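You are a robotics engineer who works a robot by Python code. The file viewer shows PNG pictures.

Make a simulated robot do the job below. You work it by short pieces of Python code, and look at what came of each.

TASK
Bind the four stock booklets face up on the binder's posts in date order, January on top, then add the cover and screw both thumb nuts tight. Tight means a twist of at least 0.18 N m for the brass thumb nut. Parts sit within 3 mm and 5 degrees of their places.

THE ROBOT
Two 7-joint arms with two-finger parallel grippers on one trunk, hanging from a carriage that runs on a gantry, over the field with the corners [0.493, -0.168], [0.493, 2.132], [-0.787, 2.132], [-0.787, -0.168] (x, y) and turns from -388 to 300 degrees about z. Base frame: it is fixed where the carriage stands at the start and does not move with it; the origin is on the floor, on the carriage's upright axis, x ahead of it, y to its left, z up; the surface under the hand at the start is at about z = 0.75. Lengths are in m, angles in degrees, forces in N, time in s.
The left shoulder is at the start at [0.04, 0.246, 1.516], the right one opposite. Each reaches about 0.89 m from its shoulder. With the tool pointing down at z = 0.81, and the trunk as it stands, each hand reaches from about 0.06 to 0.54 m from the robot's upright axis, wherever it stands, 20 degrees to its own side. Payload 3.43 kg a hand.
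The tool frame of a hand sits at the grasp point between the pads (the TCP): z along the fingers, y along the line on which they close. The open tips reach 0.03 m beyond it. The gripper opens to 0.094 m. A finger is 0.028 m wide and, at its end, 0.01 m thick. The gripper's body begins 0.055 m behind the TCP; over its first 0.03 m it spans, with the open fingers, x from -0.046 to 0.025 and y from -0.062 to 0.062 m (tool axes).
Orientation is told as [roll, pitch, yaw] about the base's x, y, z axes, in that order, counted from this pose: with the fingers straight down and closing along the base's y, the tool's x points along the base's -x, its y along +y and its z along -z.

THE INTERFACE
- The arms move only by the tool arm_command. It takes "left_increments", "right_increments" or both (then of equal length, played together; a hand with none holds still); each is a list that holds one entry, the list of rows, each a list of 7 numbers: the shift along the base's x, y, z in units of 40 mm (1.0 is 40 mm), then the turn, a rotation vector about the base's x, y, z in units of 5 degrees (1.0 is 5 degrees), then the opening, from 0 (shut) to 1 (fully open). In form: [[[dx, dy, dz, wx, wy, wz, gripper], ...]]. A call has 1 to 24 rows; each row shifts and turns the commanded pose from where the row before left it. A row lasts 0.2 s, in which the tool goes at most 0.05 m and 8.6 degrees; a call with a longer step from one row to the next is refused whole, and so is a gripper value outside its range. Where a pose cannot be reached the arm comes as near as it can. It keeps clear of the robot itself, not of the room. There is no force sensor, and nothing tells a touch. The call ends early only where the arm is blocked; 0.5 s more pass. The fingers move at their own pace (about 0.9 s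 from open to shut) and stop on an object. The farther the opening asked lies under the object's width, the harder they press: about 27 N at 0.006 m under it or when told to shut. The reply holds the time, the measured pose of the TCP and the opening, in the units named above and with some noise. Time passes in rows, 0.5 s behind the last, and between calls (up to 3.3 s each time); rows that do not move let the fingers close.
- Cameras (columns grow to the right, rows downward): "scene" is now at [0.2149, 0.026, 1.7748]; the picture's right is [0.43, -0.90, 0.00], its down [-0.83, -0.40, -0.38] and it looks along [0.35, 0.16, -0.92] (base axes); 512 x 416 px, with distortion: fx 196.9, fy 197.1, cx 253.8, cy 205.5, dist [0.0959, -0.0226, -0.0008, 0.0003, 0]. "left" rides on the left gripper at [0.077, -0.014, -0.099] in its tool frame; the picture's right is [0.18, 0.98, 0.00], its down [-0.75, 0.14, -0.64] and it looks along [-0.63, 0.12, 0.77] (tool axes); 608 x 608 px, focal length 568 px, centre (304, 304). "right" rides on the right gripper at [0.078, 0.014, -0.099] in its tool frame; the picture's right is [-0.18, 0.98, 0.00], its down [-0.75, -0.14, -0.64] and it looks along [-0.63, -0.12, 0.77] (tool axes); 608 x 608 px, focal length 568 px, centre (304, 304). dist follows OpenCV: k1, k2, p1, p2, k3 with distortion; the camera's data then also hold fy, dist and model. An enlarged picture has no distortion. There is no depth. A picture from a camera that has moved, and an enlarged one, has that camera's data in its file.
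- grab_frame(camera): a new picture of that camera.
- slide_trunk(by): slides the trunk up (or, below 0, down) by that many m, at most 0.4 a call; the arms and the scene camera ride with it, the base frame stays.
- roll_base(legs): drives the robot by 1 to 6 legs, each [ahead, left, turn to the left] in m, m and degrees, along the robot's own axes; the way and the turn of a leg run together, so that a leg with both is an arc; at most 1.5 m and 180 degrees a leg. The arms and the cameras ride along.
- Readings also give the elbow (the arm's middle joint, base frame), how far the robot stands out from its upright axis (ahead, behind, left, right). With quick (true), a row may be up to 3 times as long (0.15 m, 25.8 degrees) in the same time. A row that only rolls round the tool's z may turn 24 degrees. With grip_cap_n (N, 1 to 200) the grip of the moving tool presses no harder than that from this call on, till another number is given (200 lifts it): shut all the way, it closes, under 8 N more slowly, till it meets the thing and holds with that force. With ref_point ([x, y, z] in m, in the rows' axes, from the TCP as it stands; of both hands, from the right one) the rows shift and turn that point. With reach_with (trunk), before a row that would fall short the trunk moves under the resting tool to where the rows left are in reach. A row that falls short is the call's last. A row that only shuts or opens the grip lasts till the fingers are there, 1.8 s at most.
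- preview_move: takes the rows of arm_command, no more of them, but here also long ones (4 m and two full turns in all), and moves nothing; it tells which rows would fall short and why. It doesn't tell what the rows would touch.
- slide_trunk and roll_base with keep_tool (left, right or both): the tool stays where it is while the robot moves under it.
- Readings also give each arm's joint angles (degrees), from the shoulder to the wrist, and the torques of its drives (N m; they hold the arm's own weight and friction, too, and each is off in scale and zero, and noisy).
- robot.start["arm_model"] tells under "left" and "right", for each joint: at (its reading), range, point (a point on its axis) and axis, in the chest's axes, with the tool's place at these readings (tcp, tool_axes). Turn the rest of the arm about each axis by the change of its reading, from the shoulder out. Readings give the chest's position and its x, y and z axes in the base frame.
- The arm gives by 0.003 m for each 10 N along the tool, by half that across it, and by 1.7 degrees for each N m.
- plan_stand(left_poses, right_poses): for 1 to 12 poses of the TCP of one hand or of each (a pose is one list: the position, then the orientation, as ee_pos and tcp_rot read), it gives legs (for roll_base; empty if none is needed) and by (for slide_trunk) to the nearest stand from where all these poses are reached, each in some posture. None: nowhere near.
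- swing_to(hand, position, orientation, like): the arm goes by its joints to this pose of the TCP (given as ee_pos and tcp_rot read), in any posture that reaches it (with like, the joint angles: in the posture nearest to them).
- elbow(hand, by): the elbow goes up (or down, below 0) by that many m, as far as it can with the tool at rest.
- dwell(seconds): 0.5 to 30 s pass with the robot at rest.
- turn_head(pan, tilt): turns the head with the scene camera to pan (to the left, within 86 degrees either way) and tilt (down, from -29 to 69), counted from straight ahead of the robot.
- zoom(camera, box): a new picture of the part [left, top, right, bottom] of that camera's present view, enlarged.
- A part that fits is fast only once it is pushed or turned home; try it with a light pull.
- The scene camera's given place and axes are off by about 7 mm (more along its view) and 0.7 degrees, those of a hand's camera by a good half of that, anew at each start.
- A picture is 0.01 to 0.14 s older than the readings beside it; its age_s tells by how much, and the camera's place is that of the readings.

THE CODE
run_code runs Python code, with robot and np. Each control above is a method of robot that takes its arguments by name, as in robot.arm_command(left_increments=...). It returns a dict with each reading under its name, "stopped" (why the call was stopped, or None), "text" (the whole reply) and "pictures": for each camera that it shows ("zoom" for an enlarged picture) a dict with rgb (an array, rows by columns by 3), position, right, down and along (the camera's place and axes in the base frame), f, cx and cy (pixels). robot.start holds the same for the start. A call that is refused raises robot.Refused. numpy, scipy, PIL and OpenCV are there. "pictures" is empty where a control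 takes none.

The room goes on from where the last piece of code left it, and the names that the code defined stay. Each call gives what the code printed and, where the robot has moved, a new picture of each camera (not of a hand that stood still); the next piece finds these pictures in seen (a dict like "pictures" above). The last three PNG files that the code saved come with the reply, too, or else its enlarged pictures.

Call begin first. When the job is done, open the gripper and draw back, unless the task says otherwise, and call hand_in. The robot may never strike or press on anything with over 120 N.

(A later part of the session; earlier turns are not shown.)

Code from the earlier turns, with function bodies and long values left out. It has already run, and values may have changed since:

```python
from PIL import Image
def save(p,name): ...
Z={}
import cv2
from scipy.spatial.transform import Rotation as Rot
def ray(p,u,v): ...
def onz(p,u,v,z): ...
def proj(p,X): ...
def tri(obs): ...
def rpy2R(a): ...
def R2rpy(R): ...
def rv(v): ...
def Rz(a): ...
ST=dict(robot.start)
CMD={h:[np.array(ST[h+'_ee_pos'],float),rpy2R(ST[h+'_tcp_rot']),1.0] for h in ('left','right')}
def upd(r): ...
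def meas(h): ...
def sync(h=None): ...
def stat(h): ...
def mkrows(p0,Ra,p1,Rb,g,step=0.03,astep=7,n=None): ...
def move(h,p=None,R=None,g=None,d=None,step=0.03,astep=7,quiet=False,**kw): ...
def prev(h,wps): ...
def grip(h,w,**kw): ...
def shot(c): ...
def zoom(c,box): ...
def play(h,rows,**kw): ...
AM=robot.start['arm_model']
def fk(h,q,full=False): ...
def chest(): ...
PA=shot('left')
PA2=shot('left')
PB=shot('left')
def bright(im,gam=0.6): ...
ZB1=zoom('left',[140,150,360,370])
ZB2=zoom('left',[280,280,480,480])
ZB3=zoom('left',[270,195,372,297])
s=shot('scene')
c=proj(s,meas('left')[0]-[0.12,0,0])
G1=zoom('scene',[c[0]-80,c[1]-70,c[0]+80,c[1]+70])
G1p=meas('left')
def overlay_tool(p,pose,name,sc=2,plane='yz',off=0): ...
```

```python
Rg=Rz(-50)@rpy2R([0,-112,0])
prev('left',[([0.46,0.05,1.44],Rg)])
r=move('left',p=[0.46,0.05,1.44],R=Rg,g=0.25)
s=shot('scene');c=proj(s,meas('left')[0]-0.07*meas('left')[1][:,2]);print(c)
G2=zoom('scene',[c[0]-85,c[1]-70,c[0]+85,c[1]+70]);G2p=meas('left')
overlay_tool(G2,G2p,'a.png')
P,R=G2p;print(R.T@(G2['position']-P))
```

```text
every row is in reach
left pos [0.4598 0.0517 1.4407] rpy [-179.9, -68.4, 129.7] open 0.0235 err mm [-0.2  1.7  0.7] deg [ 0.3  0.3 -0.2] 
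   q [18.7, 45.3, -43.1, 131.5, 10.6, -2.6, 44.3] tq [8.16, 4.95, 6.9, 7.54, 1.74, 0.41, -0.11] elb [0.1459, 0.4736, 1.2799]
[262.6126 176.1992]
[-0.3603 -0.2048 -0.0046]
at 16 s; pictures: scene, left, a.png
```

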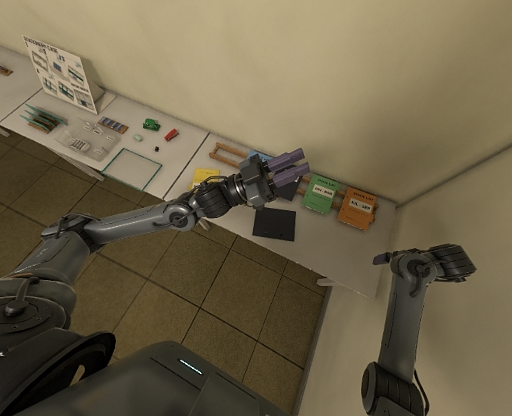

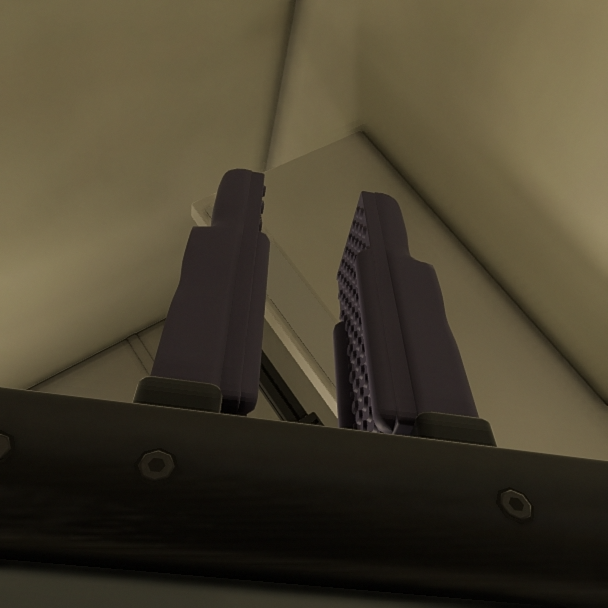

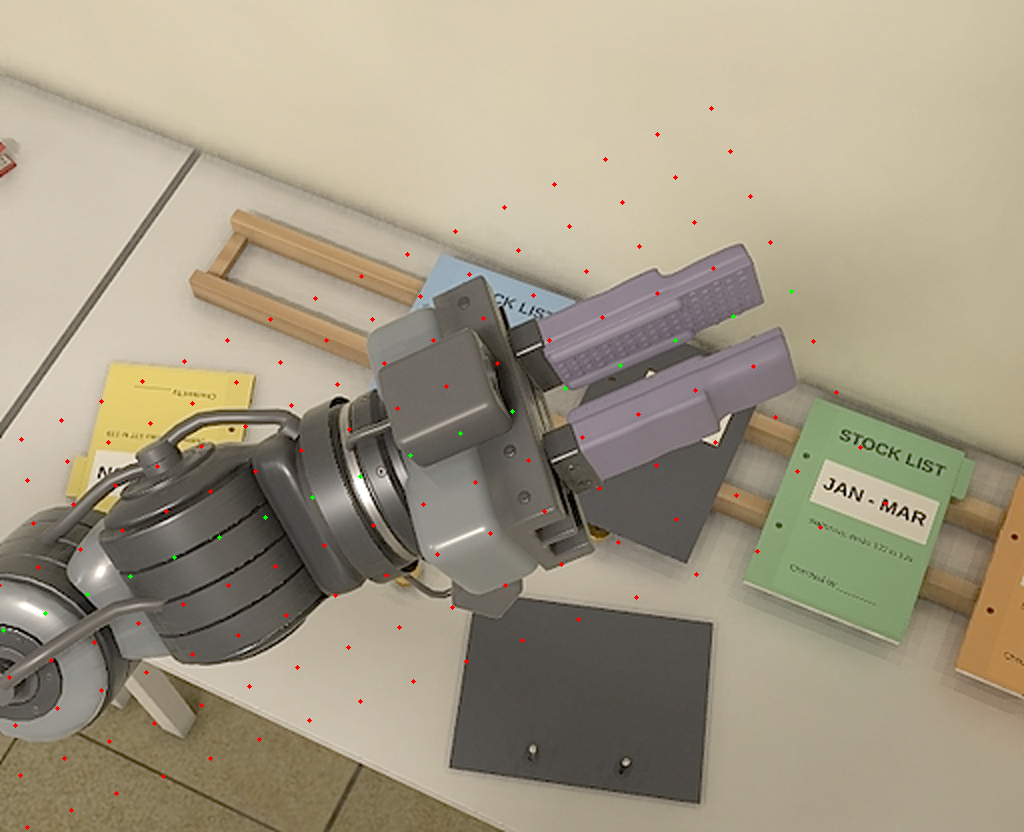

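```python
r=move('left',R=Rg@Rz(29.6))
s=shot('scene');c=proj(s,meas('left')[0]-0.07*meas('left')[1][:,2])
G2=zoom('scene',[c[0]-75,c[1]-60,c[0]+75,c[1]+60]);G2p=meas('left')
def rect_tool(p,pose,name,plane='yz',off=0,zr=(-0.26,0.05),yr=(-0.11,0.11),res=4000):
    P,R=pose
    zs=np.arange(zr[0],zr[1],1/res);ys=np.arange(yr[0],yr[1],1/res)
    ZZ,YY=np.meshgrid(zs,ys)
    V=np.stack([np.full_like(ZZ,off),YY,ZZ],-1) if plane=='yz' else np.stack([YY,np.full_like(ZZ,off),ZZ],-1)
    U=proj(p,P+V@R.T).astype(np.float32)
    im=cv2.remap(bright(p['rgb']),U[...,0],U[...,1],cv2.INTER_CUBIC)
    for z in np.arange(np.ceil(zr[0]*50)/50,zr[1],0.02):
        i=int((z-zr[0])*res);cv2.line(im,(i,0),(i,im.shape[0]),(255,0,0),1);cv2.putText(im,'%d'%round(z*1000),(i+2,12),0,0.45,(0,0,255),1)
    for y in np.arange(np.ceil(yr[0]*50)/50,yr[1],0.02):
        i=int((y-yr[0])*res);cv2.line(im,(0,i),(im.shape[1],i),(255,0,0),1);cv2.putText(im,'%d'%round(y*1000),(2,i-2),0,0.45,(0,0,255),1)
    Image.fromarray(im).save(name)
rect_tool(G2,G2p,'a.png')
P,R=G2p;print(R.T@(G2['position']-P))
r=move('left',R=Rg@Rz(29.6-90))
G3=zoom('scene',[c[0]-75,c[1]-60,c[0]+75,c[1]+60]);G3p=meas('left')
rect_tool(G3,G3p,'b.png',plane='xz')
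P,R=G3p;print(R.T@(G3['position']-P))
```

```text
left pos [0.4597 0.0523 1.44  ] rpy [129.1, -54.0, -173.2] open 0.0235 err mm [-0.3  2.3  0. ] deg [0.1 0.3 0.1] 
   q [20.0, 46.4, -45.4, 131.6, 12.8, -2.6, 14.8] tq [8.0, 4.9, 7.2, 7.13, 1.76, 0.44, -0.03] elb [0.1432, 0.4785, 1.2871]
[-0.415  -0.0004 -0.004 ]
left pos [0.4608 0.0513 1.4392] rpy [-114.8, -27.2, 51.7] open 0.0235 err mm [ 0.8  1.3 -0.8] deg [ 0.   0.1 -0.3] 
   q [15.0, 42.0, -38.2, 131.2, 6.2, -1.9, 103.2] tq [8.12, 5.94, 7.14, 7.82, 1.71, 0.54, -0.11] elb [0.131, 0.4581, 1.2657]
[-0.0002 -0.4169 -0.0027]
at 20 s; pictures: scene, left, a.png, b.png
```

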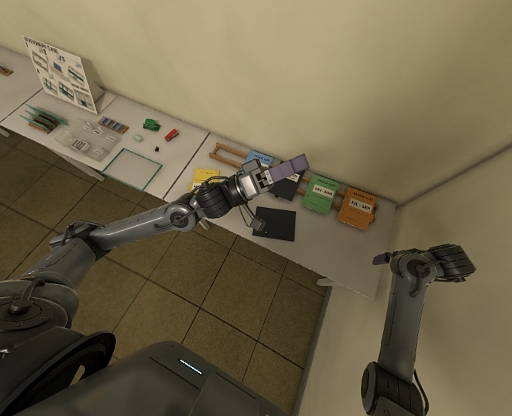

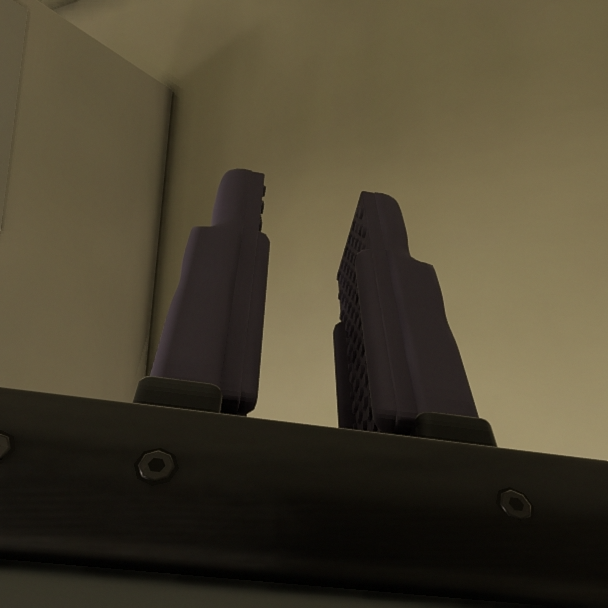

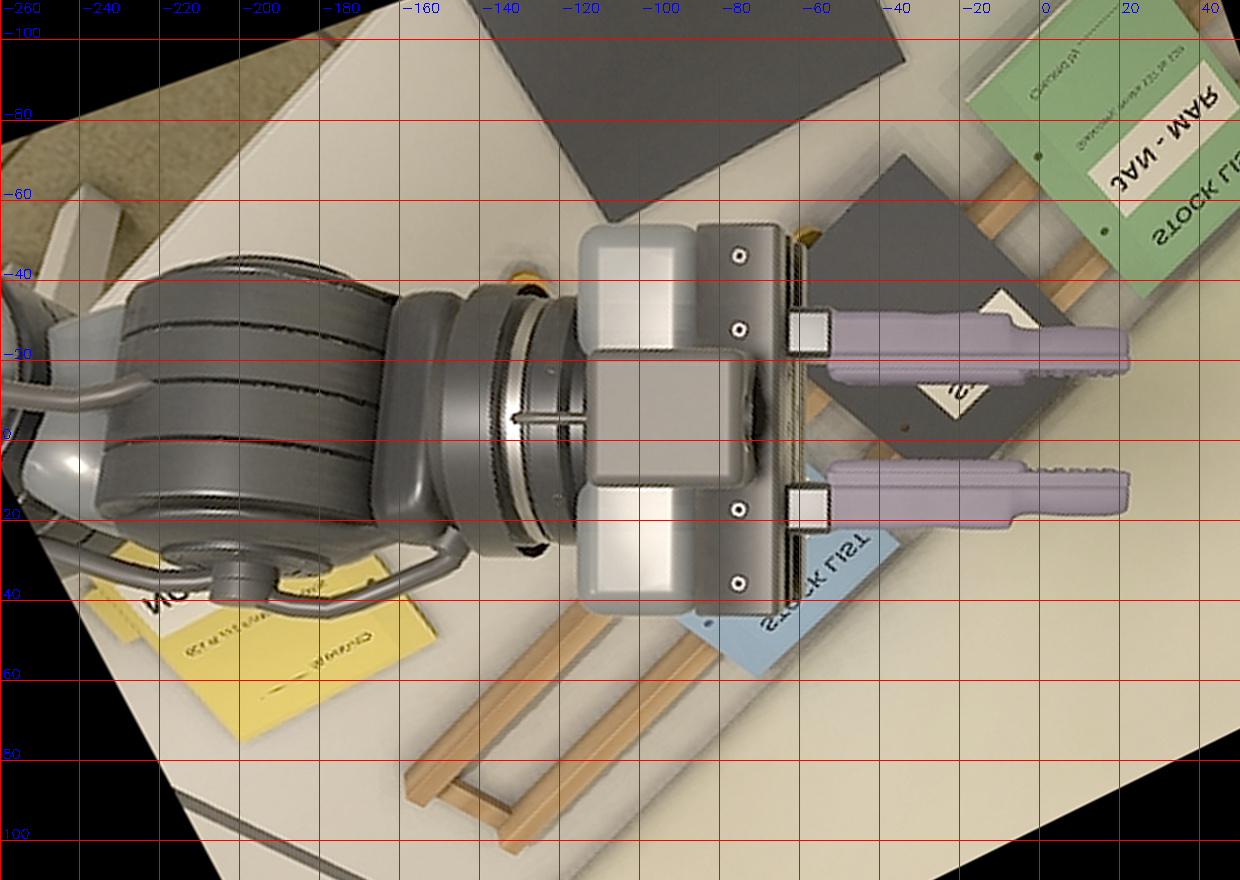

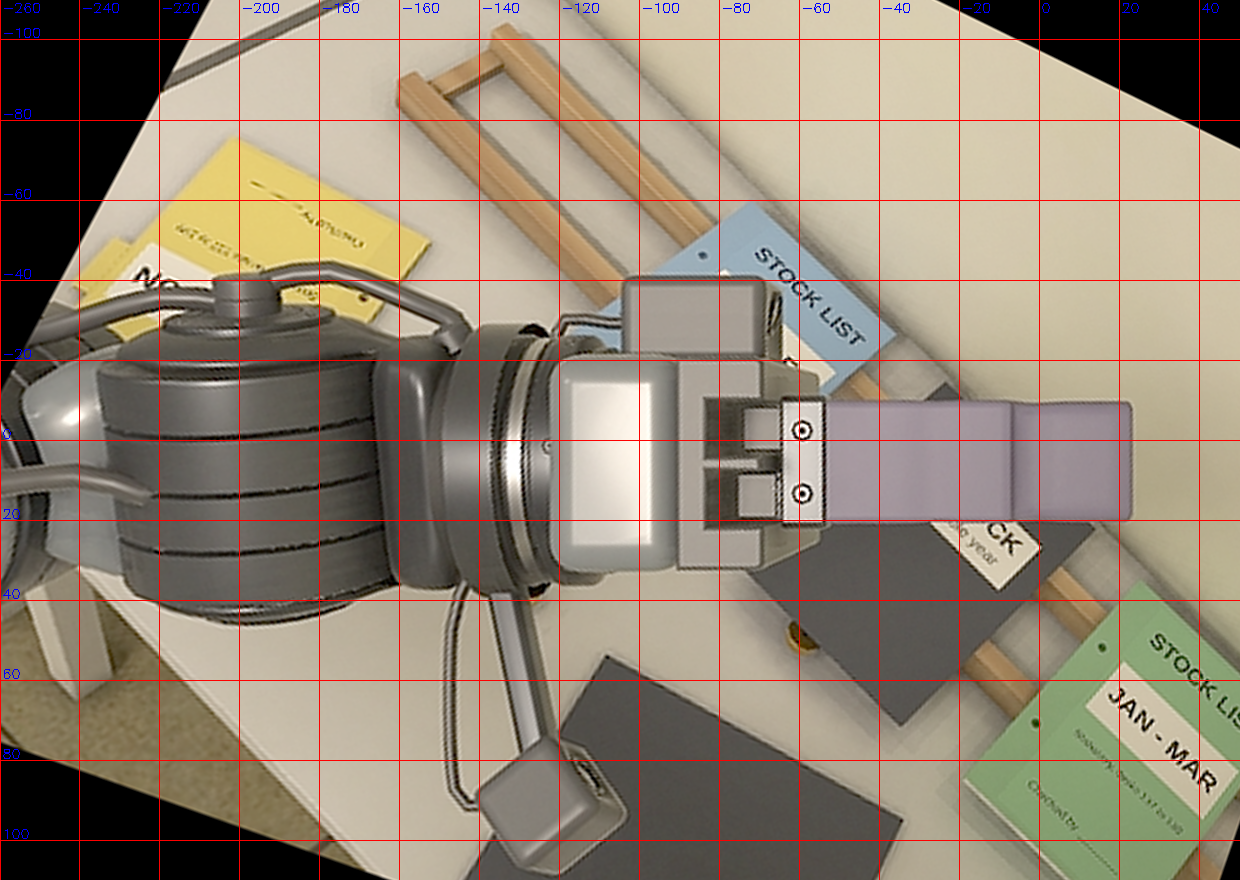

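```python
from scipy.optimize import least_squares
def ik(h,P,R,base,q0=None,qpref=None,wp=0.0005):
    # base=(x,y,zchest,heading)
    C=Rz(base[3]);c=np.array(base[:3],float)
    Pl=C.T@(np.asarray(P)-c);Rl=C.T@R
    rg=np.array(AM[h]['range'])
    q0=np.array(q0 if q0 is not None else [10,15,0,80,0,-30,0],float)
    qp=q0 if qpref is None else np.array(qpref,float)
    W=np.array([0.5,1.5,0.7,0.2,1.0,0.7,0.1])
    def f(q):
        p,T=fk(h,q)
        return np.r_[(p-Pl)*100,Rot.from_matrix(T@Rl.T).as_rotvec()*10,wp*W*(q-qp)]
    s=least_squares(f,np.clip(q0,rg[:,0]+4,rg[:,1]-4),bounds=(rg[:,0]+3,rg[:,1]-3),max_nfev=60)
    p,T,pts,ax=fk(h,s.x,True)
    return s.x,np.linalg.norm(s.fun[:6]),c+pts@C.T
def hgrip(h,yaw,pitch=0,roll=0):
    # level pinch pointing along yaw, fingers pitched down by pitch, camera on the hand's outer side, that side raised by roll
    if h=='right': B=np.array([[0,-1,0],[0,0,-1],[1,0,0.]]).T; s=-1
    else: B=np.array([[0,1,0],[0,0,1],[1,0,0.]]).T; s=1
    return Rz(yaw)@rv([0,pitch,0])@rv([s*roll,0,0])@B
print(hgrip('right',0,0,10),np.linalg.det(hgrip('right',0)),np.linalg.det(hgrip('left',0)))
Pp=np.array([0.637,-0.026,0.806]);Rp=hgrip('right',107,0,10)
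for base in [(0.2,0,1.25,0),(0.3,0,1.3,0),(0.25,-0.1,1.3,30),(0.3,-0.1,1.3,45),(0.35,-0.1,1.35,45),(0.25,0,1.3,20),(0.2,-0.1,1.25,30)]:
    print(base)
    for nm,P,R in [('place',Pp,Rp),('green',[0.70,-0.152,0.80],hgrip('right',0,6)),('orange',[0.70,-0.352,0.80],hgrip('right',0,6)),('blue',[0.70,0.243,0.80],hgrip('right',0,6))]:
        q,e,pts=ik('right',P,R,base,q0=[10,15,0,80,0,-30,60]);print('  ',nm,np.round(q),round(e,3),'elb',pts[3],'j5',pts[4])
```

```text
[[ 0.      0.      1.    ]
 [-0.9848 -0.1736  0.    ]
 [ 0.1736 -0.9848  0.    ]] 1.0 1.0
(0.2, 0, 1.25, 0)
   place [  11.  -20.   -7.   88.   80. -112.   94.] 9.01 elb [ 0.3284 -0.1266  0.944 ] j5 [ 0.6081 -0.0795  0.9683]
   green [-13.   7. -26.  94.  27.   3. -85.] 0.001 elb [ 0.1903 -0.2742  0.9146] j5 [ 0.4338 -0.1516  0.8324]
   orange [-18.  25.  -9.  95.  14.   6. -65.] 0.0 elb [ 0.1753 -0.3869  0.947 ] j5 [ 0.4345 -0.3485  0.8355]
   blue [  45.  -20. -120.   46.   43.  -58.  -14.] 3.065 elb [ 0.4485 -0.1047  1.0214] j5 [0.4916 0.1186 0.8501]
(0.3, 0, 1.3, 0)
   place [  -4.  -20.   -9.   95.   79. -112.   87.] 8.48 elb [ 0.3473 -0.1255  0.982 ] j5 [ 0.6281 -0.0795  0.9709]
   green [-25.   9. -29.  94.  31.  15. -83.] 0.002 elb [ 0.2251 -0.2828  0.9818] j5 [ 0.4381 -0.1495  0.8479]
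   orange [-29.  27. -14.  94.  24.  17. -62.] 0.001 elb [ 0.2178 -0.3948  1.0194] j5 [ 0.4388 -0.3414  0.848 ]
   blue [  22.  -20. -107.   43.   63.  -34.  -43.] 3.628 elb [ 0.4489 -0.102   1.0117] j5 [0.4654 0.1282 0.8449]
(0.25, -0.1, 1.3, 30)
   place [  6.  39. -43.  77. -38.  48. -94.] 0.0 elb [ 0.5538 -0.4382  1.0291] j5 [ 0.7017 -0.2599  0.8635]
   green [-28.  -3. -17.  94.  47.  18. -81.] 0.0 elb [ 0.2783 -0.3384  0.9886] j5 [ 0.4393 -0.1482  0.8509]
   orange [-43.  18.  -9.  97.  49.  15. -57.] 0.004 elb [ 0.286  -0.4789  1.0422] j5 [ 0.4375 -0.3413  0.8444]
   blue [  47.  -20. -124.   32.    9.  -83.   32.] 1.832 elb [ 0.5242 -0.064   1.0772] j5 [0.5233 0.1472 0.8862]
(0.3, -0.1, 1.3, 45)
   place [-22.  44. -27.  91. -22.  46. -91.] 0.001 elb [ 0.6146 -0.4532  1.0547] j5 [ 0.7    -0.2618  0.862 ]
   green [-40.  -9. -12.  98.  55.  24. -74.] 0.001 elb [ 0.3252 -0.341   1.0255] j5 [ 0.4433 -0.1433  0.8581]
   orange [-56.   9.  -6.  96.  62.  21. -47.] 0.0 elb [ 0.3525 -0.4632  1.0855] j5 [ 0.4409 -0.3326  0.8484]
   blue [  43.  -16. -124.   29.   28. -100.   20.] 0.001 elb [ 0.5641 -0.0194  1.0537] j5 [0.5278 0.1708 0.8449]
(0.35, -0.1, 1.35, 45)
   place [-20.  38. -33.  83. -23.  49. -99.] 0.0 elb [ 0.6427 -0.4322  1.08  ] j5 [ 0.707  -0.2572  0.8648]
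   green [-36.  -8. -19.  81.  69.  28. -60.] 0.0 elb [ 0.3927 -0.3275  1.0609] j5 [ 0.4457 -0.1339  0.8589]
   orange [-52.  -2.  -1.  83.  58.  34. -45.] 0.0 elb [ 0.3706 -0.4121  1.1154] j5 [ 0.4501 -0.3207  0.8577]
   blue [  38.  -20. -121.   25.    4.  -95.   44.] 1.184 elb [ 0.5784 -0.02    1.0968] j5 [0.5346 0.1702 0.8895]
(0.25, 0, 1.3, 20)
   place [ 17.  44. -58.  72. -41.  58. -96.] 0.0 elb [ 0.5347 -0.39    1.056 ] j5 [ 0.7    -0.2487  0.8722]
   green [-29.  10. -20.  96.  43.  13. -74.] 0.003 elb [ 0.2587 -0.3121  0.9933] j5 [ 0.4371 -0.147   0.845 ]
   orange [-41.  23.  -0.  94.  34.  18. -54.] 0.001 elb [ 0.2449 -0.4035  1.0448] j5 [ 0.4393 -0.3376  0.8476]
   blue [  47.  -20. -135.   39.   11.  -93.   35.] 0.033 elb [ 0.5246 -0.0164  1.0722] j5 [0.5198 0.1789 0.865 ]
(0.2, -0.1, 1.25, 30)
   place [  9.  41. -35.  80. -45.  46. -90.] 0.0 elb [ 0.5186 -0.4414  0.9894] j5 [ 0.6995 -0.2628  0.8611]
   green [-22.   9. -26. 100.  57.   3. -80.] 0.001 elb [ 0.2903 -0.3779  0.9275] j5 [ 0.4338 -0.1514  0.8319]
   orange [-43.  16.   1. 107.  38.   8. -63.] 0.001 elb [ 0.2328 -0.4756  0.9914] j5 [ 0.4349 -0.3474  0.8372]
   blue [  52.  -20. -121.   29.    7.  -85.   31.] 0.574 elb [ 0.4886 -0.0547  1.0456] j5 [0.5127 0.1663 0.8677]
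at 20 s; pictures: none, as the robot has not moved
```

```python
s=seen['scene']
for u,v in [(165,343),(240,385),(128,358)]:
    o,d=ray(s,u,v);print([o+d*(x-o[0])/d[0] for x in (0.12,0.09,0.05,0.0)])
for base in [(0.3,0.05,1.3,30),(0.3,0.05,1.3,45),(0.35,0.05,1.35,45),(0.35,0.0,1.35,60),(0.3,0.0,1.35,45),(0.3,0.0,1.3,60),(0.3,-0.05,1.3,75),(0.35,-0.1,1.35,90),(0.25,0.0,1.3,50)]:
    print(base)
    q,e,pts=ik('right',Pp,Rp,base,q0=[0,30,-30,80,-20,40,-90]);print('  R',np.round(q),round(e,3),'sh',pts[1],'elb',pts[3],'j5',pts[4])
    for yaw,pit in [(0,20),(-60,20),(-30,20)]:
        Rl=Rz(yaw)@rpy2R([0,pit,0]); cam=np.array([0.49,0.045,0.80])-0.22*(Rl@np.array([-0.45,0.08,0.89]));Pl=cam-Rl@np.array([0.077,-0.014,-0.099])
        q,e,pts=ik('left',Pl,Rl,base,q0=[0,20,-30,80,0,-80,0]);print('  L',yaw,Pl,np.round(q),round(e,3),'elb',pts[3])
```

```text
[array([0.12  , 0.0963, 1.4893]), array([0.09  , 0.1185, 1.399 ]), array([0.05  , 0.1481, 1.2787]), array([0.    , 0.1852, 1.1282])]
[array([ 0.12  , -0.0015,  1.4777]), array([ 0.09  , -0.0102,  1.3837]), array([ 0.05  , -0.0218,  1.2584]), array([ 0.    , -0.0362,  1.1018])]
[array([0.12  , 0.1031, 1.5537]), array([0.09  , 0.1275, 1.4838]), array([0.05  , 0.16  , 1.3906]), array([0.    , 0.2007, 1.2741])]
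(0.3, 0.05, 1.3, 30)
  R [ -13.   53.  -35.   84.  -38.   59. -101.] 0.0 sh [ 0.4577 -0.1432  1.3   ] elb [ 0.5679 -0.3807  1.0826] j5 [ 0.7056 -0.246   0.8729]
  L 0 [0.5024 0.0414 0.8985] [  -9.   -4.  -59.  114.    0. -112.   30.] 3.344 elb [0.2043 0.2199 0.9658]
  L -60 [0.4931 0.0324 0.8985] [   4.    2.  -77.  114.    0. -112.  -14.] 3.811 elb [0.2511 0.2823 0.9621]
  L -30 [0.499  0.0357 0.8985] [  -3.   -1.  -68.  114.    0. -112.    8.] 3.889 elb [0.2259 0.2511 0.9616]
(0.3, 0.05, 1.3, 45)
  R [ -40.   50.  -13.   88.  -31.   63. -102.] 0.0 sh [ 0.5024 -0.0958  1.3   ] elb [ 0.5994 -0.3613  1.1107] j5 [ 0.7057 -0.2412  0.8754]
  L 0 [0.5024 0.0414 0.8985] [  -6.   -7.  -68.  108.    0. -112.   24.] 3.45 elb [0.1883 0.1863 0.968 ]
  L -60 [0.4931 0.0324 0.8985] [   7.   -3.  -85.  109.    0. -112.  -21.] 3.559 elb [0.2228 0.2487 0.9668]
  L -30 [0.499  0.0357 0.8985] [   1.   -5.  -77.  108.    0. -112.    2.] 3.822 elb [0.2046 0.2174 0.9653]
(0.35, 0.05, 1.35, 45)
  R [ -33.   46.  -26.   79.  -28.   65. -108.] 0.0 sh [ 0.5524 -0.0958  1.35  ] elb [ 0.6408 -0.3409  1.1312] j5 [ 0.7121 -0.2368  0.8759]
  L 0 [0.5024 0.0414 0.8985] [  -8.   -2.  -70.  106.    0. -112.   26.] 2.089 elb [0.2058 0.196  1.0145]
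  L -60 [0.4931 0.0324 0.8985] [   6.    1.  -89.  107.    0. -112.  -17.] 2.355 elb [0.2458 0.2583 1.0124]
  L -30 [0.499  0.0357 0.8985] [  -2.   -0.  -79.  106.    0. -112.    5.] 2.52 elb [0.2242 0.2273 1.0113]
(0.35, 0.0, 1.35, 60)
  R [ -46.   37.  -15.   82.  -21.   64. -106.] 0.0 sh [ 0.5832 -0.0885  1.35  ] elb [ 0.6657 -0.3412  1.1376] j5 [ 0.71   -0.2377  0.8761]
  L 0 [0.5024 0.0414 0.8985] [  -5.   -1.  -73.  106.    0. -112.   14.] 2.412 elb [0.1781 0.1248 1.012 ]
  L -60 [0.4931 0.0324 0.8985] [  10.    2.  -93.  108.    0. -112.  -29.] 1.994 elb [0.2012 0.196  1.0148]
  L -30 [0.499  0.0357 0.8985] [   2.    1.  -83.  106.    0. -112.   -8.] 2.502 elb [0.1882 0.1611 1.0112]
(0.3, 0.0, 1.35, 45)
  R [ -25.   46.  -27.   77.  -29.   62. -102.] 0.0 sh [ 0.5024 -0.1458  1.35  ] elb [ 0.612 -0.365  1.114] j5 [ 0.706  -0.2422  0.8749]
  L 0 [0.5024 0.0414 0.8985] [  -4.   -5.  -63.  103.    0. -112.   18.] 2.246 elb [0.1882 0.1534 1.015 ]
  L -60 [0.4931 0.0324 0.8985] [   8.   -0.  -82.  104.    0. -112.  -25.] 2.086 elb [0.2153 0.2174 1.0156]
  L -30 [0.499  0.0357 0.8985] [   2.   -3.  -72.  102.    0. -112.   -3.] 2.468 elb [0.2007 0.1857 1.0134]
(0.3, 0.0, 1.3, 60)
  R [ -53.   37.    2.   90.  -35.   61. -108.] 0.0 sh [ 0.5332 -0.0885  1.3   ] elb [ 0.6103 -0.3608  1.1112] j5 [ 0.7124 -0.2412  0.8738]
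  L 0 [0.5024 0.0414 0.8985] [  -2.   -7.  -72.  107.    0. -112.   13.] 3.691 elb [0.1658 0.1191 0.9671]
  L -60 [0.4931 0.0324 0.8985] [  11.   -4.  -89.  109.    0. -112.  -33.] 3.16 elb [0.1836 0.1868 0.9698]
  L -30 [0.499  0.0357 0.8985] [   4.   -5.  -81.  107.    0. -112.  -10.] 3.742 elb [0.1741 0.1536 0.9665]
(0.3, -0.05, 1.3, 75)
  R [ -57.   19.   18.   87.  -51.   59. -119.] 0.001 sh [ 0.5482 -0.0751  1.3   ] elb [ 0.5978 -0.3461  1.1003] j5 [ 0.7257 -0.2398  0.8692]
  L 0 [0.5024 0.0414 0.8985] [   2.   -9.  -76.  103.    0. -112.    1.] 3.677 elb [0.1586 0.0485 0.9708]
  L -60 [0.4931 0.0324 0.8985] [  14.   -6.  -92.  106.    0. -112.  -45.] 2.519 elb [0.1575 0.1118 0.9759]
  L -30 [0.499  0.0357 0.8985] [   8.   -7.  -84.  104.    0. -112.  -22.] 3.402 elb [0.1578 0.0815 0.9719]
(0.35, -0.1, 1.35, 90)
  R [ -54.    8.   15.   76.  -48.   64. -128.] 0.004 sh [ 0.5962 -0.06    1.35  ] elb [ 0.6506 -0.3123  1.1283] j5 [ 0.7337 -0.2307  0.8684]
  L 0 [0.5024 0.0414 0.8985] [   5.   -7.  -80.   96.    0. -112.  -11.] 2.229 elb [ 0.1782 -0.0249  1.0198]
  L -60 [0.4931 0.0324 0.8985] [  16.   -4.  -96.  100.    0. -112.  -56.] 0.524 elb [0.1613 0.0296 1.0268]
  L -30 [0.499  0.0357 0.8985] [  11.   -6.  -89.   98.    0. -112.  -33.] 1.648 elb [0.1691 0.0039 1.0223]
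(0.25, 0.0, 1.3, 50)
  R [-37.  48. -10.  86. -29.  62. -96.] 0.0 sh [ 0.4643 -0.1276  1.3   ] elb [ 0.5818 -0.3754  1.0986] j5 [ 0.6994 -0.2446  0.8747]
  L 0 [0.5024 0.0414 0.8985] [   0.  -12.  -64.  100.    0. -112.   16.] 3.438 elb [0.1728 0.1353 0.9751]
  L -60 [0.4931 0.0324 0.8985] [  12.   -8.  -81.  102.    0. -112.  -31.] 3.053 elb [0.1905 0.1951 0.9759]
  L -30 [0.499  0.0357 0.8985] [   6.  -10.  -73.  100.    0. -112.   -8.] 3.564 elb [0.1815 0.1654 0.974 ]
at 20 s; pictures: none, as the robot has not moved
```

```python
r=move('left',p=[0.50,0.15,1.36],R=Rg@Rz(10))
r=move('left',p=[0.45,0.33,1.20],R=rpy2R([0,-40,0]),g=1)
def base_now():
    x,y,h=ST['robot x, y, heading'];return x,y,ST['chest position'][2],h
def goto_base(x,y,hd,**kw):
    bx,by,_,bh=base_now()
    dh=hd-bh
    legs=[]
    d=Rz(-bh)@np.array([x-bx,y-by,0])
    if np.hypot(d[0],d[1])>0.004: legs.append([float(d[0]),float(d[1]),0.0])
    if abs(dh)>0.6: legs.append([0.0,0.0,float(dh)])
    if legs:
        r=upd(robot.roll_base(legs=legs,**kw))
        print([l for l in r['text'].split('\n') if not l.startswith(('left_','right_','chest','head','trunk','time_s'))])
    sync()
def trunk(z,**kw):
    r=upd(robot.slide_trunk(by=float(z-ST['chest position'][2]),**kw));sync();print('chest',ST['chest position'])
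goto_base(0.05,0.40,0)
stat('left');stat('right')
prev('right',[([0.62,0.20,1.12],hgrip('right',0,20))])
```

```text
left pos [0.4993 0.1511 1.3604] rpy [156.3, -66.0, 155.7] open 0.0235 err mm [-0.7  1.1  0.4] deg [ 0.2 -0.   0.1] 
   q [11.6, 54.8, -39.6, 117.6, 16.0, 20.0, 41.8] tq [8.07, 9.85, 8.46, 7.7, 1.92, 0.36, -0.04] elb [0.1061, 0.5085, 1.3137]
left pos [0.4493 0.3309 1.1992] rpy [-0.3, -40.0, 0.2] open 0.0941 err mm [-0.7  0.9 -0.8] deg [-0.2 -0.   0. ] 
   q [15.6, 74.5, -31.0, 130.4, -49.8, -45.0, 114.3] tq [7.08, 13.88, 8.55, 3.87, 1.48, -0.39, -0.03] elb [0.0954, 0.5698, 1.4197]
['robot x, y, heading: [0.0507, 0.4026, -0.1]', 'stands out: [0.541, 0.094, 0.647, 0.436]']
left pos [0.5009 0.7352 1.2001] rpy [-0.2, -39.9, 0.1] open 0.0941 err mm [0. 0. 0.] deg [0. 0. 0.] 
   q [15.7, 74.4, -31.1, 130.4, -50.0, -45.0, 114.4] tq [7.33, 13.69, 8.82, 4.22, 1.39, -0.39, -0.05] elb [0.1485, 0.9738, 1.4174]
right pos [0.5374 0.0293 1.068 ] rpy [-0.1, 0.0, -0.2] open 0.094 err mm [0. 0. 0.] deg [0. 0. 0.] 
   q [15.2, 14.6, -4.9, 87.5, 53.1, -109.3, -50.5] tq [12.87, 4.46, 2.79, 6.91, -0.15, -0.29, 0.22] elb [0.2063, 0.0761, 1.2066]
every row is in reach
at 29 s; pictures: scene, right, left
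```

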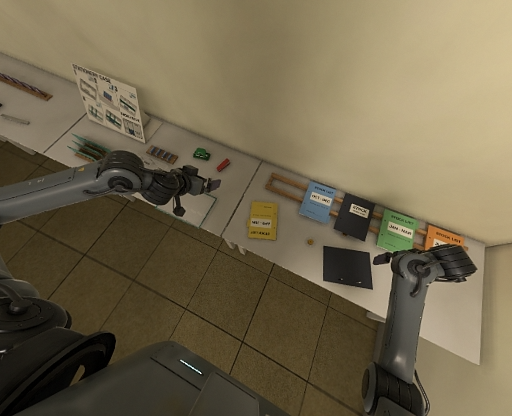

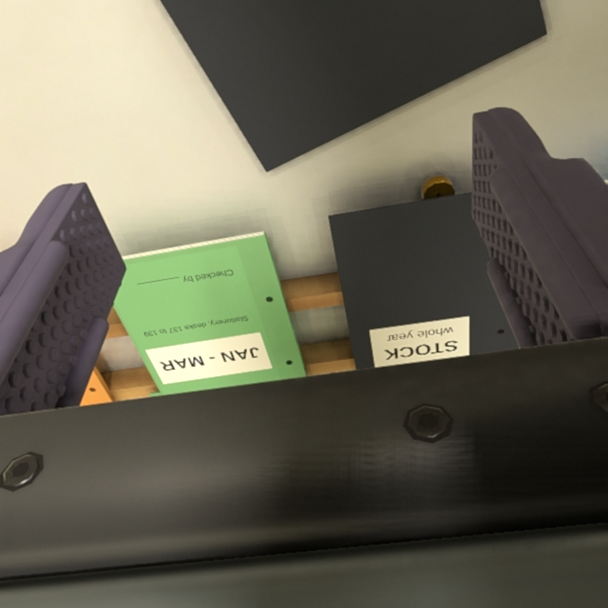

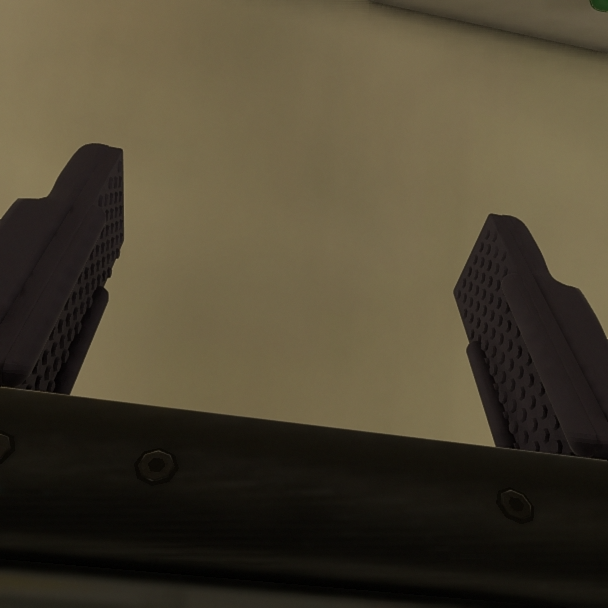

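```python
r=upd(robot.elbow(hand='left',by=-0.2));sync('left');stat('left')
r=move('right',p=[0.62,0.20,1.12],R=hgrip('right',0,20),g=0.66)
trunk(1.34)
r=upd(robot.turn_head(pan=-10,tilt=69))
stat('left');stat('right')
```

```text
left pos [0.5014 0.7364 1.2   ] rpy [-0.2, -39.9, 0.1] open 0.0941 err mm [0. 0. 0.] deg [0. 0. 0.] 
   q [-0.9, 35.3, 10.4, 128.1, -83.4, -56.3, 98.5] tq [6.32, 11.3, 5.23, 6.46, 1.42, -0.26, -0.01] elb [0.1215, 0.8534, 1.2417]
right pos [0.6226 0.2003 1.1213] rpy [-69.9, 0.0, 89.8] open 0.0621 err mm [2.6 0.3 1.3] deg [ 0.   0.1 -0.2] 
   q [2.7, 25.4, -34.2, 102.7, 26.8, -32.0, -68.8] tq [9.49, 3.08, 4.74, 7.77, 0.41, 0.85, 0.32] elb [0.132, 0.0321, 1.2026]
chest [0.0514, 0.4064, 1.3411]
left pos [0.5005 0.7363 1.026 ] rpy [-0.2, -39.9, 0.1] open 0.0941 err mm [-0.3  0.6 -0.9] deg [-0.   0.1  0.2] 
   q [-0.9, 35.0, 10.5, 128.0, -83.5, -56.5, 98.3] tq [6.04, 10.51, 5.31, 6.43, 1.51, -0.19, -0.05] elb [0.1208, 0.8525, 1.064]
right pos [0.6202 0.2011 0.9481] rpy [-69.9, 0.0, 89.8] open 0.0621 err mm [ 0.   0.2 -0.4] deg [0. 0. 0.] 
   q [2.4, 25.1, -33.7, 102.7, 26.5, -31.8, -69.1] tq [9.46, 2.54, 4.61, 7.8, 0.5, 0.87, 0.28] elb [0.1312, 0.0301, 1.0283]
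at 39 s; pictures: scene, right, left
```

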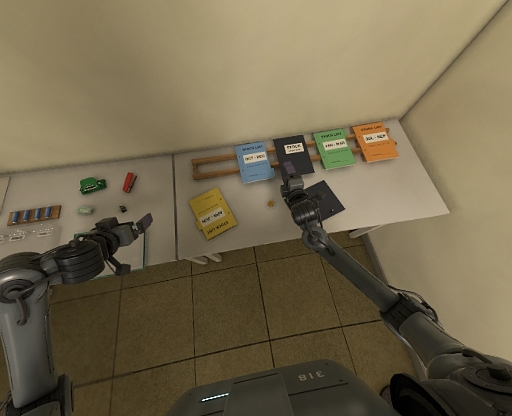

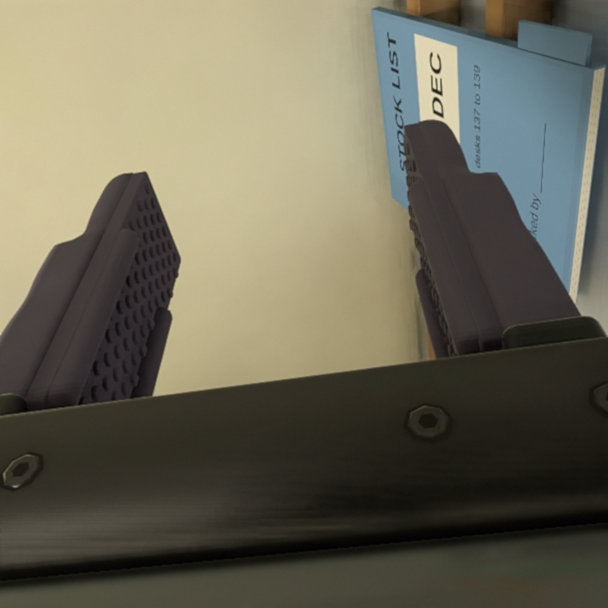

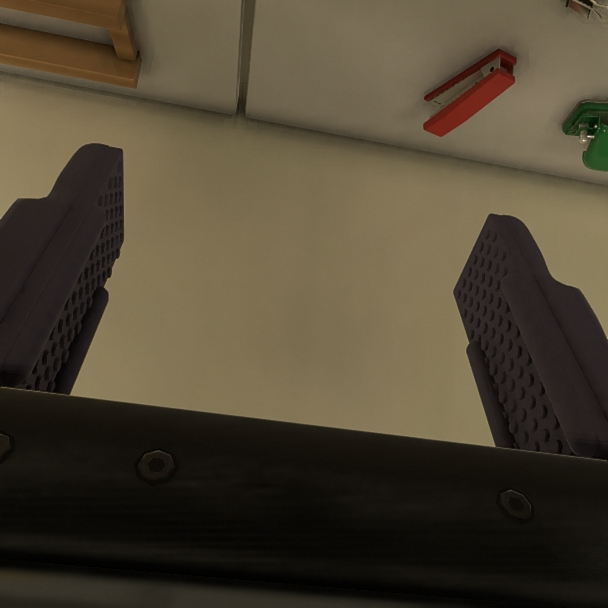

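```python
RA=seen['right']
goto_base(0.19,0.42,0,keep_tool='right')
r=move('right',p=[0.655,0.241,0.85],R=hgrip('right',2,10),g=0.66)
RB=shot('right')
s=shot('scene');c=proj(s,[0.72,0.28,0.78]);SZ=zoom('scene',[c[0]-65,c[1]-53,c[0]+65,c[1]+53]);Image.fromarray(SZ['rgb']).resize((1024,832),Image.LANCZOS).save('a.png')
```

```text
['robot x, y, heading: [0.1899, 0.4217, -0.1]', 'stands out: [0.48, 0.103, 0.522, 0.501]']
right pos [0.6548 0.2393 0.8494] rpy [-80.0, 0.1, 92.0] open 0.0621 err mm [-0.2 -1.7 -0.6] deg [-0.1 -0.   0. ] 
   q [-10.7, 22.1, -40.7, 92.4, 39.1, -0.5, -69.8] tq [4.34, 2.07, 2.51, 7.81, 0.62, 0.76, 0.17] elb [0.1958, 0.066, 1.0207]
at 43 s; pictures: scene, right, left, a.png
```

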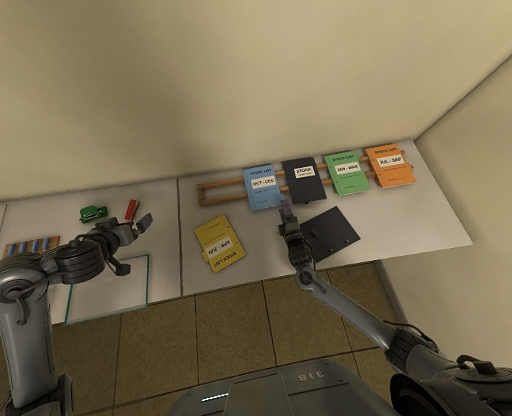

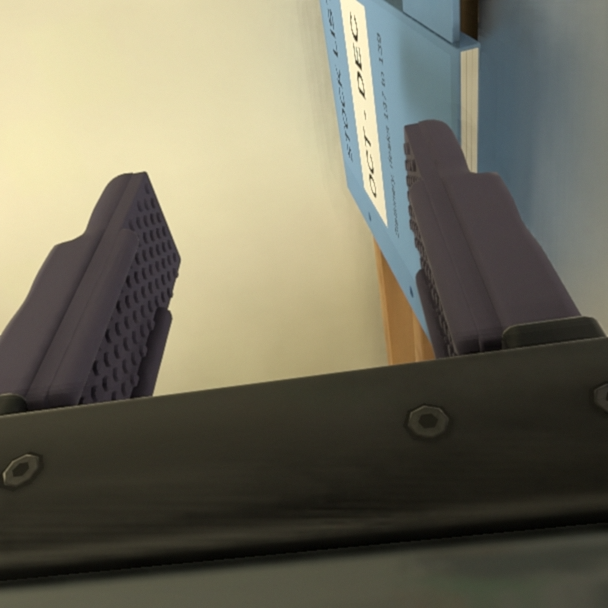

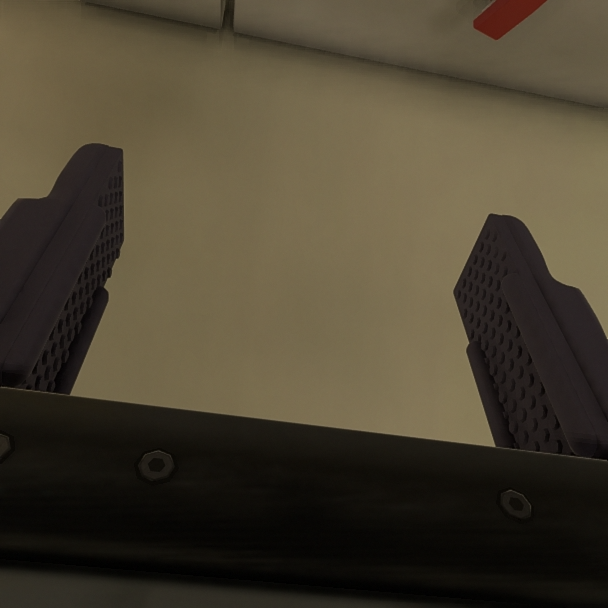

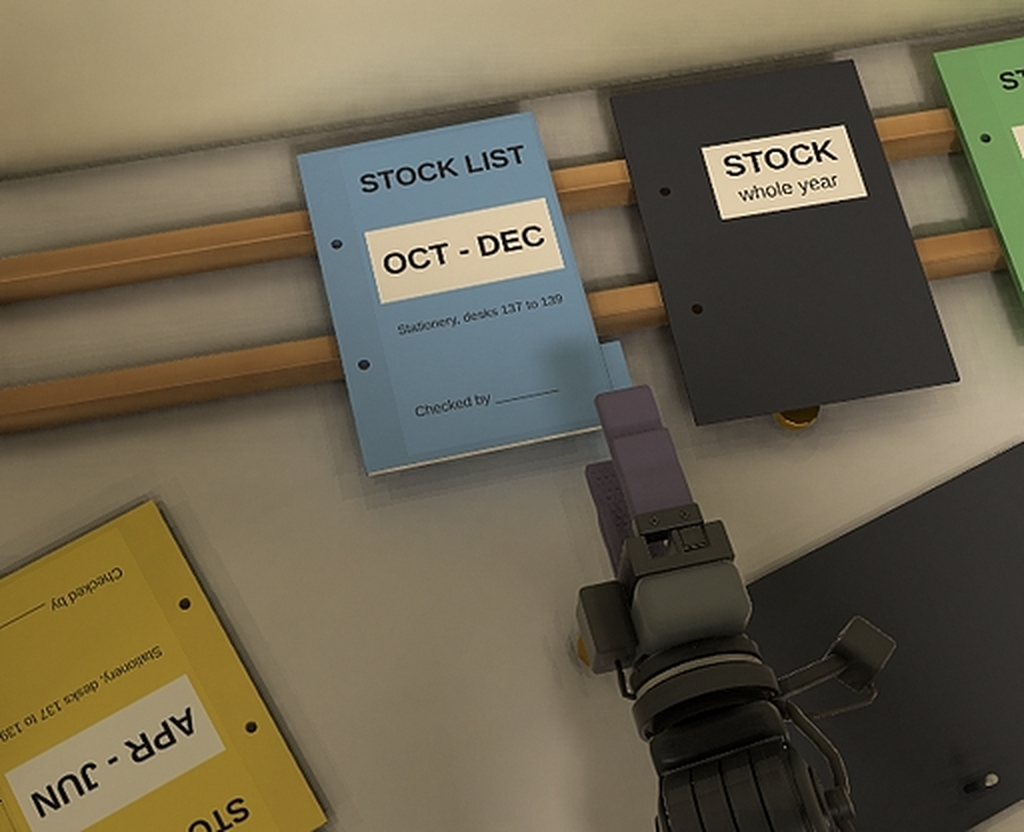

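```python
print('top corner',tri([(RA,595,66),(RB,461,51)]))
print('bot corner',tri([(RA,607,69),(RB,478,45)]))
print('far-left top',tri([(RB,348,187),(SZ,297/2,155/2)]))
print('hole1',tri([(RB,411.5,292),(SZ,364/2,365/2)]),'hole2',tri([(RB,370,216),(SZ,337/2,244/2)]))
print([onz(SZ,u/2,v/2,0.787) for u,v in [(297,155),(531,113),(367,471),(364,365),(337,244)]])
print('rail',[onz(SZ,u/2,v/2,0.78) for u,v in [(300,343),(300,359),(280,214),(280,231)]])
r=move('right',p=[0.665,0.243,0.815],step=0.015)
RC=shot('right')
```

```text
top corner (array([0.7155, 0.2203, 0.7869]), [array([-0.1,  1.3]), array([ 0.2, -2.1])])
bot corner (array([0.7126, 0.2203, 0.7833]), [array([ 0.3, -2.7]), array([-0.5,  3.8])])
far-left top (array([0.9085, 0.3739, 0.7908]), [array([3.3, 4.9]), array([ 2.4, -2.6])])
hole1 (array([0.7671, 0.3586, 0.7896]), [array([4.7, 6.5]), array([ 1.8, -3.1])]) hole2 (array([0.8456, 0.3603, 0.7902]), [array([3.9, 5.7]), array([ 2.3, -2.9])])
[array([0.9077, 0.3771, 0.787 ]), array([0.9116, 0.2326, 0.787 ]), array([0.7014, 0.3705, 0.787 ]), array([0.7649, 0.3611, 0.787 ]), array([0.844 , 0.3634, 0.787 ])]
rail [array([0.7881, 0.3947, 0.78  ]), array([0.7781, 0.3962, 0.78  ]), array([0.8737, 0.3931, 0.78  ]), array([0.8623, 0.3949, 0.78  ])]
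right pos [0.6637 0.2424 0.8127] rpy [-80.0, 0.1, 92.0] open 0.0621 err mm [-1.3 -0.6 -2.3] deg [-0.1 -0.   0. ] 
   q [-7.9, 18.8, -40.6, 82.9, 38.1, 4.2, -67.1] tq [4.89, 1.43, 2.44, 7.43, 0.66, 0.78, 0.22] elb [0.2053, 0.0862, 1.016]
at 44 s; pictures: scene, right
```

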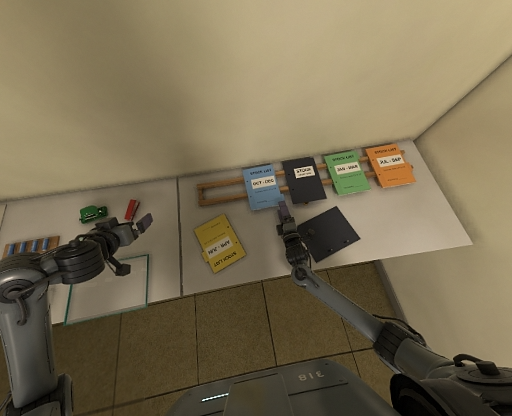

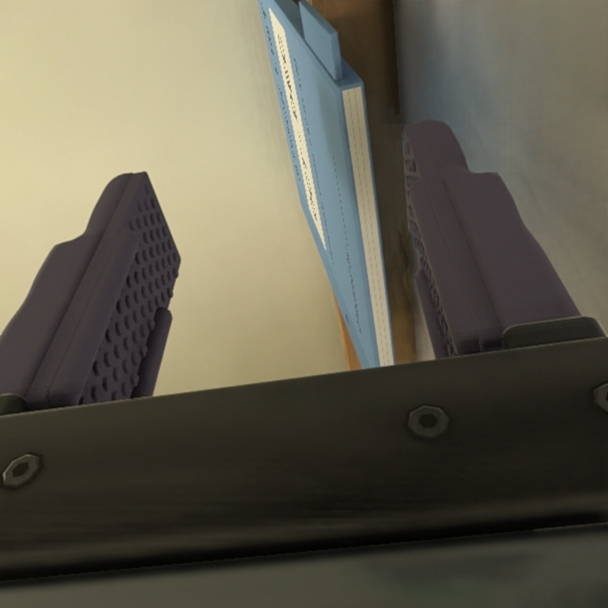

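```python
print('top corner',tri([(RA,595,66),(RB,461,51),(RC,342,90)]))
print('bot corner',tri([(RA,607,69),(RB,478,45),(RC,362,83)]))
P,R=meas('right');w=ST['right_opening']
for v in [(0.014,w/2,0.03),(-0.014,w/2,0.03),(0.014,-w/2,0.03),(-0.014,-w/2,0.03)]:
    print(v,proj(RC,P+R@v))
print('cam in tool',R.T@(RC['position']-P))
z1=zoom('right',[330,60,490,220]);save(bright(z1['rgb']),'a.png')
z2=zoom('right',[70,150,230,310]);save(bright(z2['rgb']),'b.png')
for v in [(0.014,w/2,0.03),(-0.014,w/2,0.03)]: print(proj(z1,P+R@v))
for v in [(0.014,-w/2,0.03),(-0.014,-w/2,0.03)]: print(proj(z2,P+R@v))
```

```text
top corner (array([0.7124, 0.2191, 0.7892]), [array([1. , 1.8]), array([-3.6, -1.1]), array([ 2.4, -2.1])])
bot corner (array([0.7113, 0.2194, 0.7844]), [array([ 0.8, -3.5]), array([-2.3,  2.6]), array([1.5, 2.5])])
(0.014, 0.03105, 0.03) [422.7453 151.0727]
(-0.014, 0.03105, 0.03) [428.582  246.6484]
(0.014, -0.03105, 0.03) [175.1871 194.6486]
(-0.014, -0.03105, 0.03) [207.8315 281.0555]
cam in tool [ 0.0773  0.014  -0.0979]
[352.4657 346.033 ]
[374.6468 709.2477]
[399.6748 169.6341]
[523.7326 498.0045]
at 44 s; pictures: a.png, b.png
```

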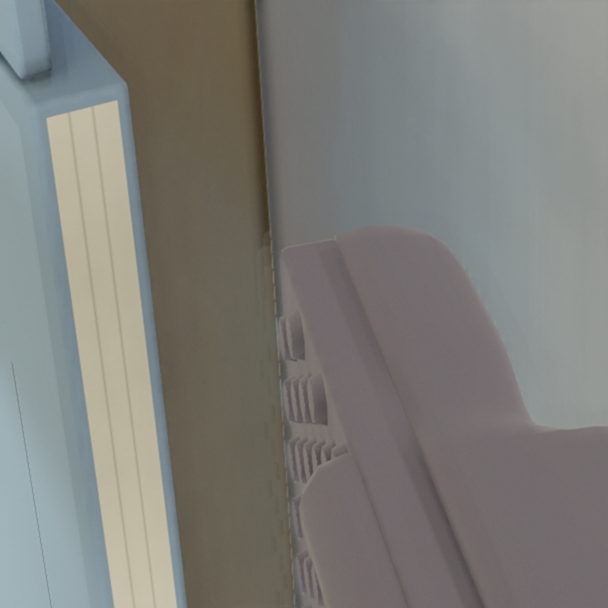

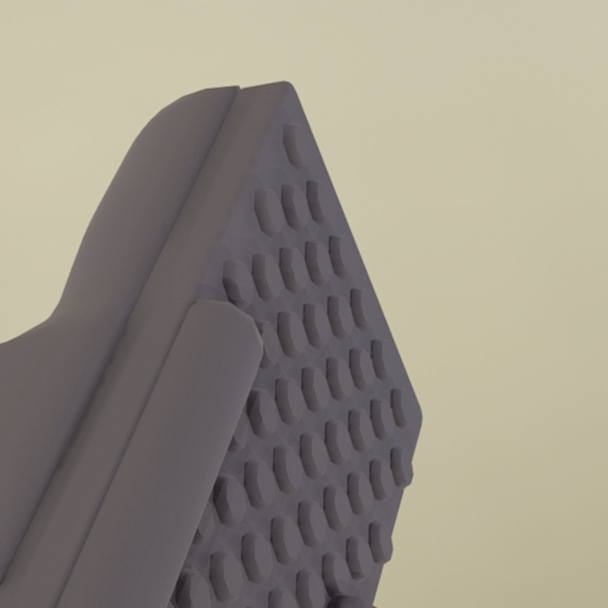

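```python
r=move('right',p=[0.668,0.243,0.808],step=0.01)
r=move('right',p=[0.7065,0.244,0.808],step=0.008)
RD=shot('right')
```

```text
right pos [0.6675 0.243  0.8051] rpy [-79.8, 0.0, 91.9] open 0.0621 err mm [-0.5  0.  -2.9] deg [-0.   0.2 -0.1] 
   q [-7.2, 18.0, -40.6, 80.8, 37.9, 5.1, -66.6] tq [5.81, 0.84, 2.08, 6.84, 0.77, 0.79, 0.26] elb [0.2123, 0.091, 1.015]
right pos [0.706  0.2447 0.8059] rpy [-79.7, 0.0, 91.8] open 0.0621 err mm [-0.5  0.7 -2.1] deg [-0.   0.3 -0.2] 
   q [-2.0, 15.9, -39.7, 75.7, 35.3, 4.4, -65.8] tq [7.77, 1.49, 2.64, 7.23, 0.69, 0.78, 0.22] elb [0.2412, 0.1008, 1.0084]
at 47 s; pictures: scene, right
```

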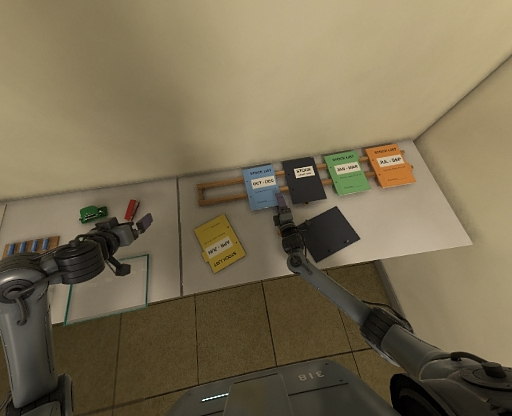

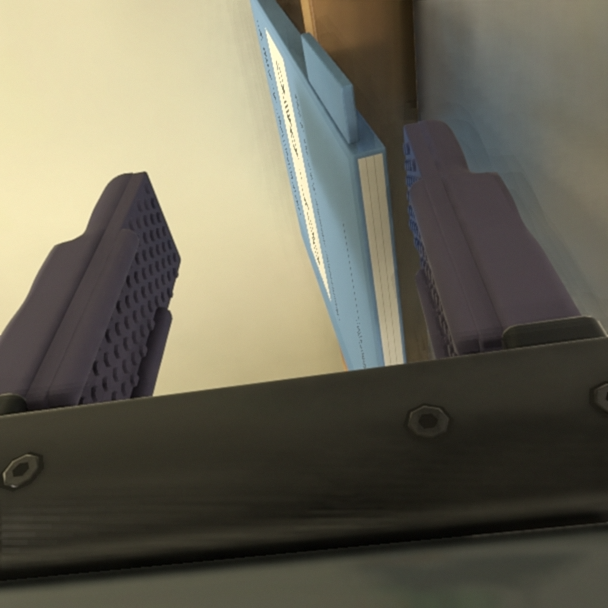

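```python
def ramp(h,p=None,R=None,g=None,n=10,d=None,quiet=False,**kw):
    p0,Ra,g0=CMD[h]
    p=p0.copy() if p is None else np.asarray(p,float)
    if d is not None: p=p+np.asarray(d,float)
    R=Ra if R is None else R; g=g0 if g is None else g
    rows=mkrows(p0,Ra,p,R,g,n=n)
    for i,row in enumerate(rows): row[6]=float(g0+(g-g0)*(i+1)/n)
    CMD[h]=[p,R,g]
    r=play(h,rows,**kw)
    if not quiet: stat(h)
    return r
ramp('right',p=[0.7065,0.244,0.816],R=hgrip('right',2,8),g=0.2,n=10)
RE=shot('right');save(RE,'a.png')
ramp('right',g=0.0,n=5)
RF=shot('right');save(RF,'b.png')
move('right',d=[-0.005,0,0.03],step=0.008)
```

```text
right pos [0.7067 0.2445 0.8146] rpy [-81.8, 0.0, 91.9] open 0.019 err mm [ 0.2  0.5 -1.4] deg [-0.   0.2 -0.1] 
   q [-2.2, 16.0, -39.8, 76.1, 36.2, 6.1, -65.8] tq [6.88, 1.46, 2.63, 7.67, 0.85, 0.94, 0.19] elb [0.2422, 0.1025, 1.0068]
right pos [0.7072 0.2446 0.8145] rpy [-81.9, 0.2, 91.8] open 0.0065 err mm [ 0.7  0.6 -1.5] deg [-0.2  0.1 -0.2] 
   q [-2.1, 16.0, -39.8, 76.0, 36.2, 6.1, -66.1] tq [8.07, 0.57, 2.71, 7.94, 0.91, 1.26, 0.32] elb [0.2425, 0.104, 1.0085]
right pos [0.7007 0.2435 0.8435] rpy [-81.9, 0.0, 91.9] open 0.0065 err mm [-0.8 -0.5 -2.5] deg [-0.   0.1 -0.1] 
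   q [-4.2, 18.6, -39.8, 84.0, 36.7, 1.8, -68.1] tq [7.74, 0.58, 2.94, 8.01, 0.84, 1.36, 0.33] elb [0.2313, 0.0838, 1.014]
at 53 s; pictures: scene, right, a.png, b.png
```

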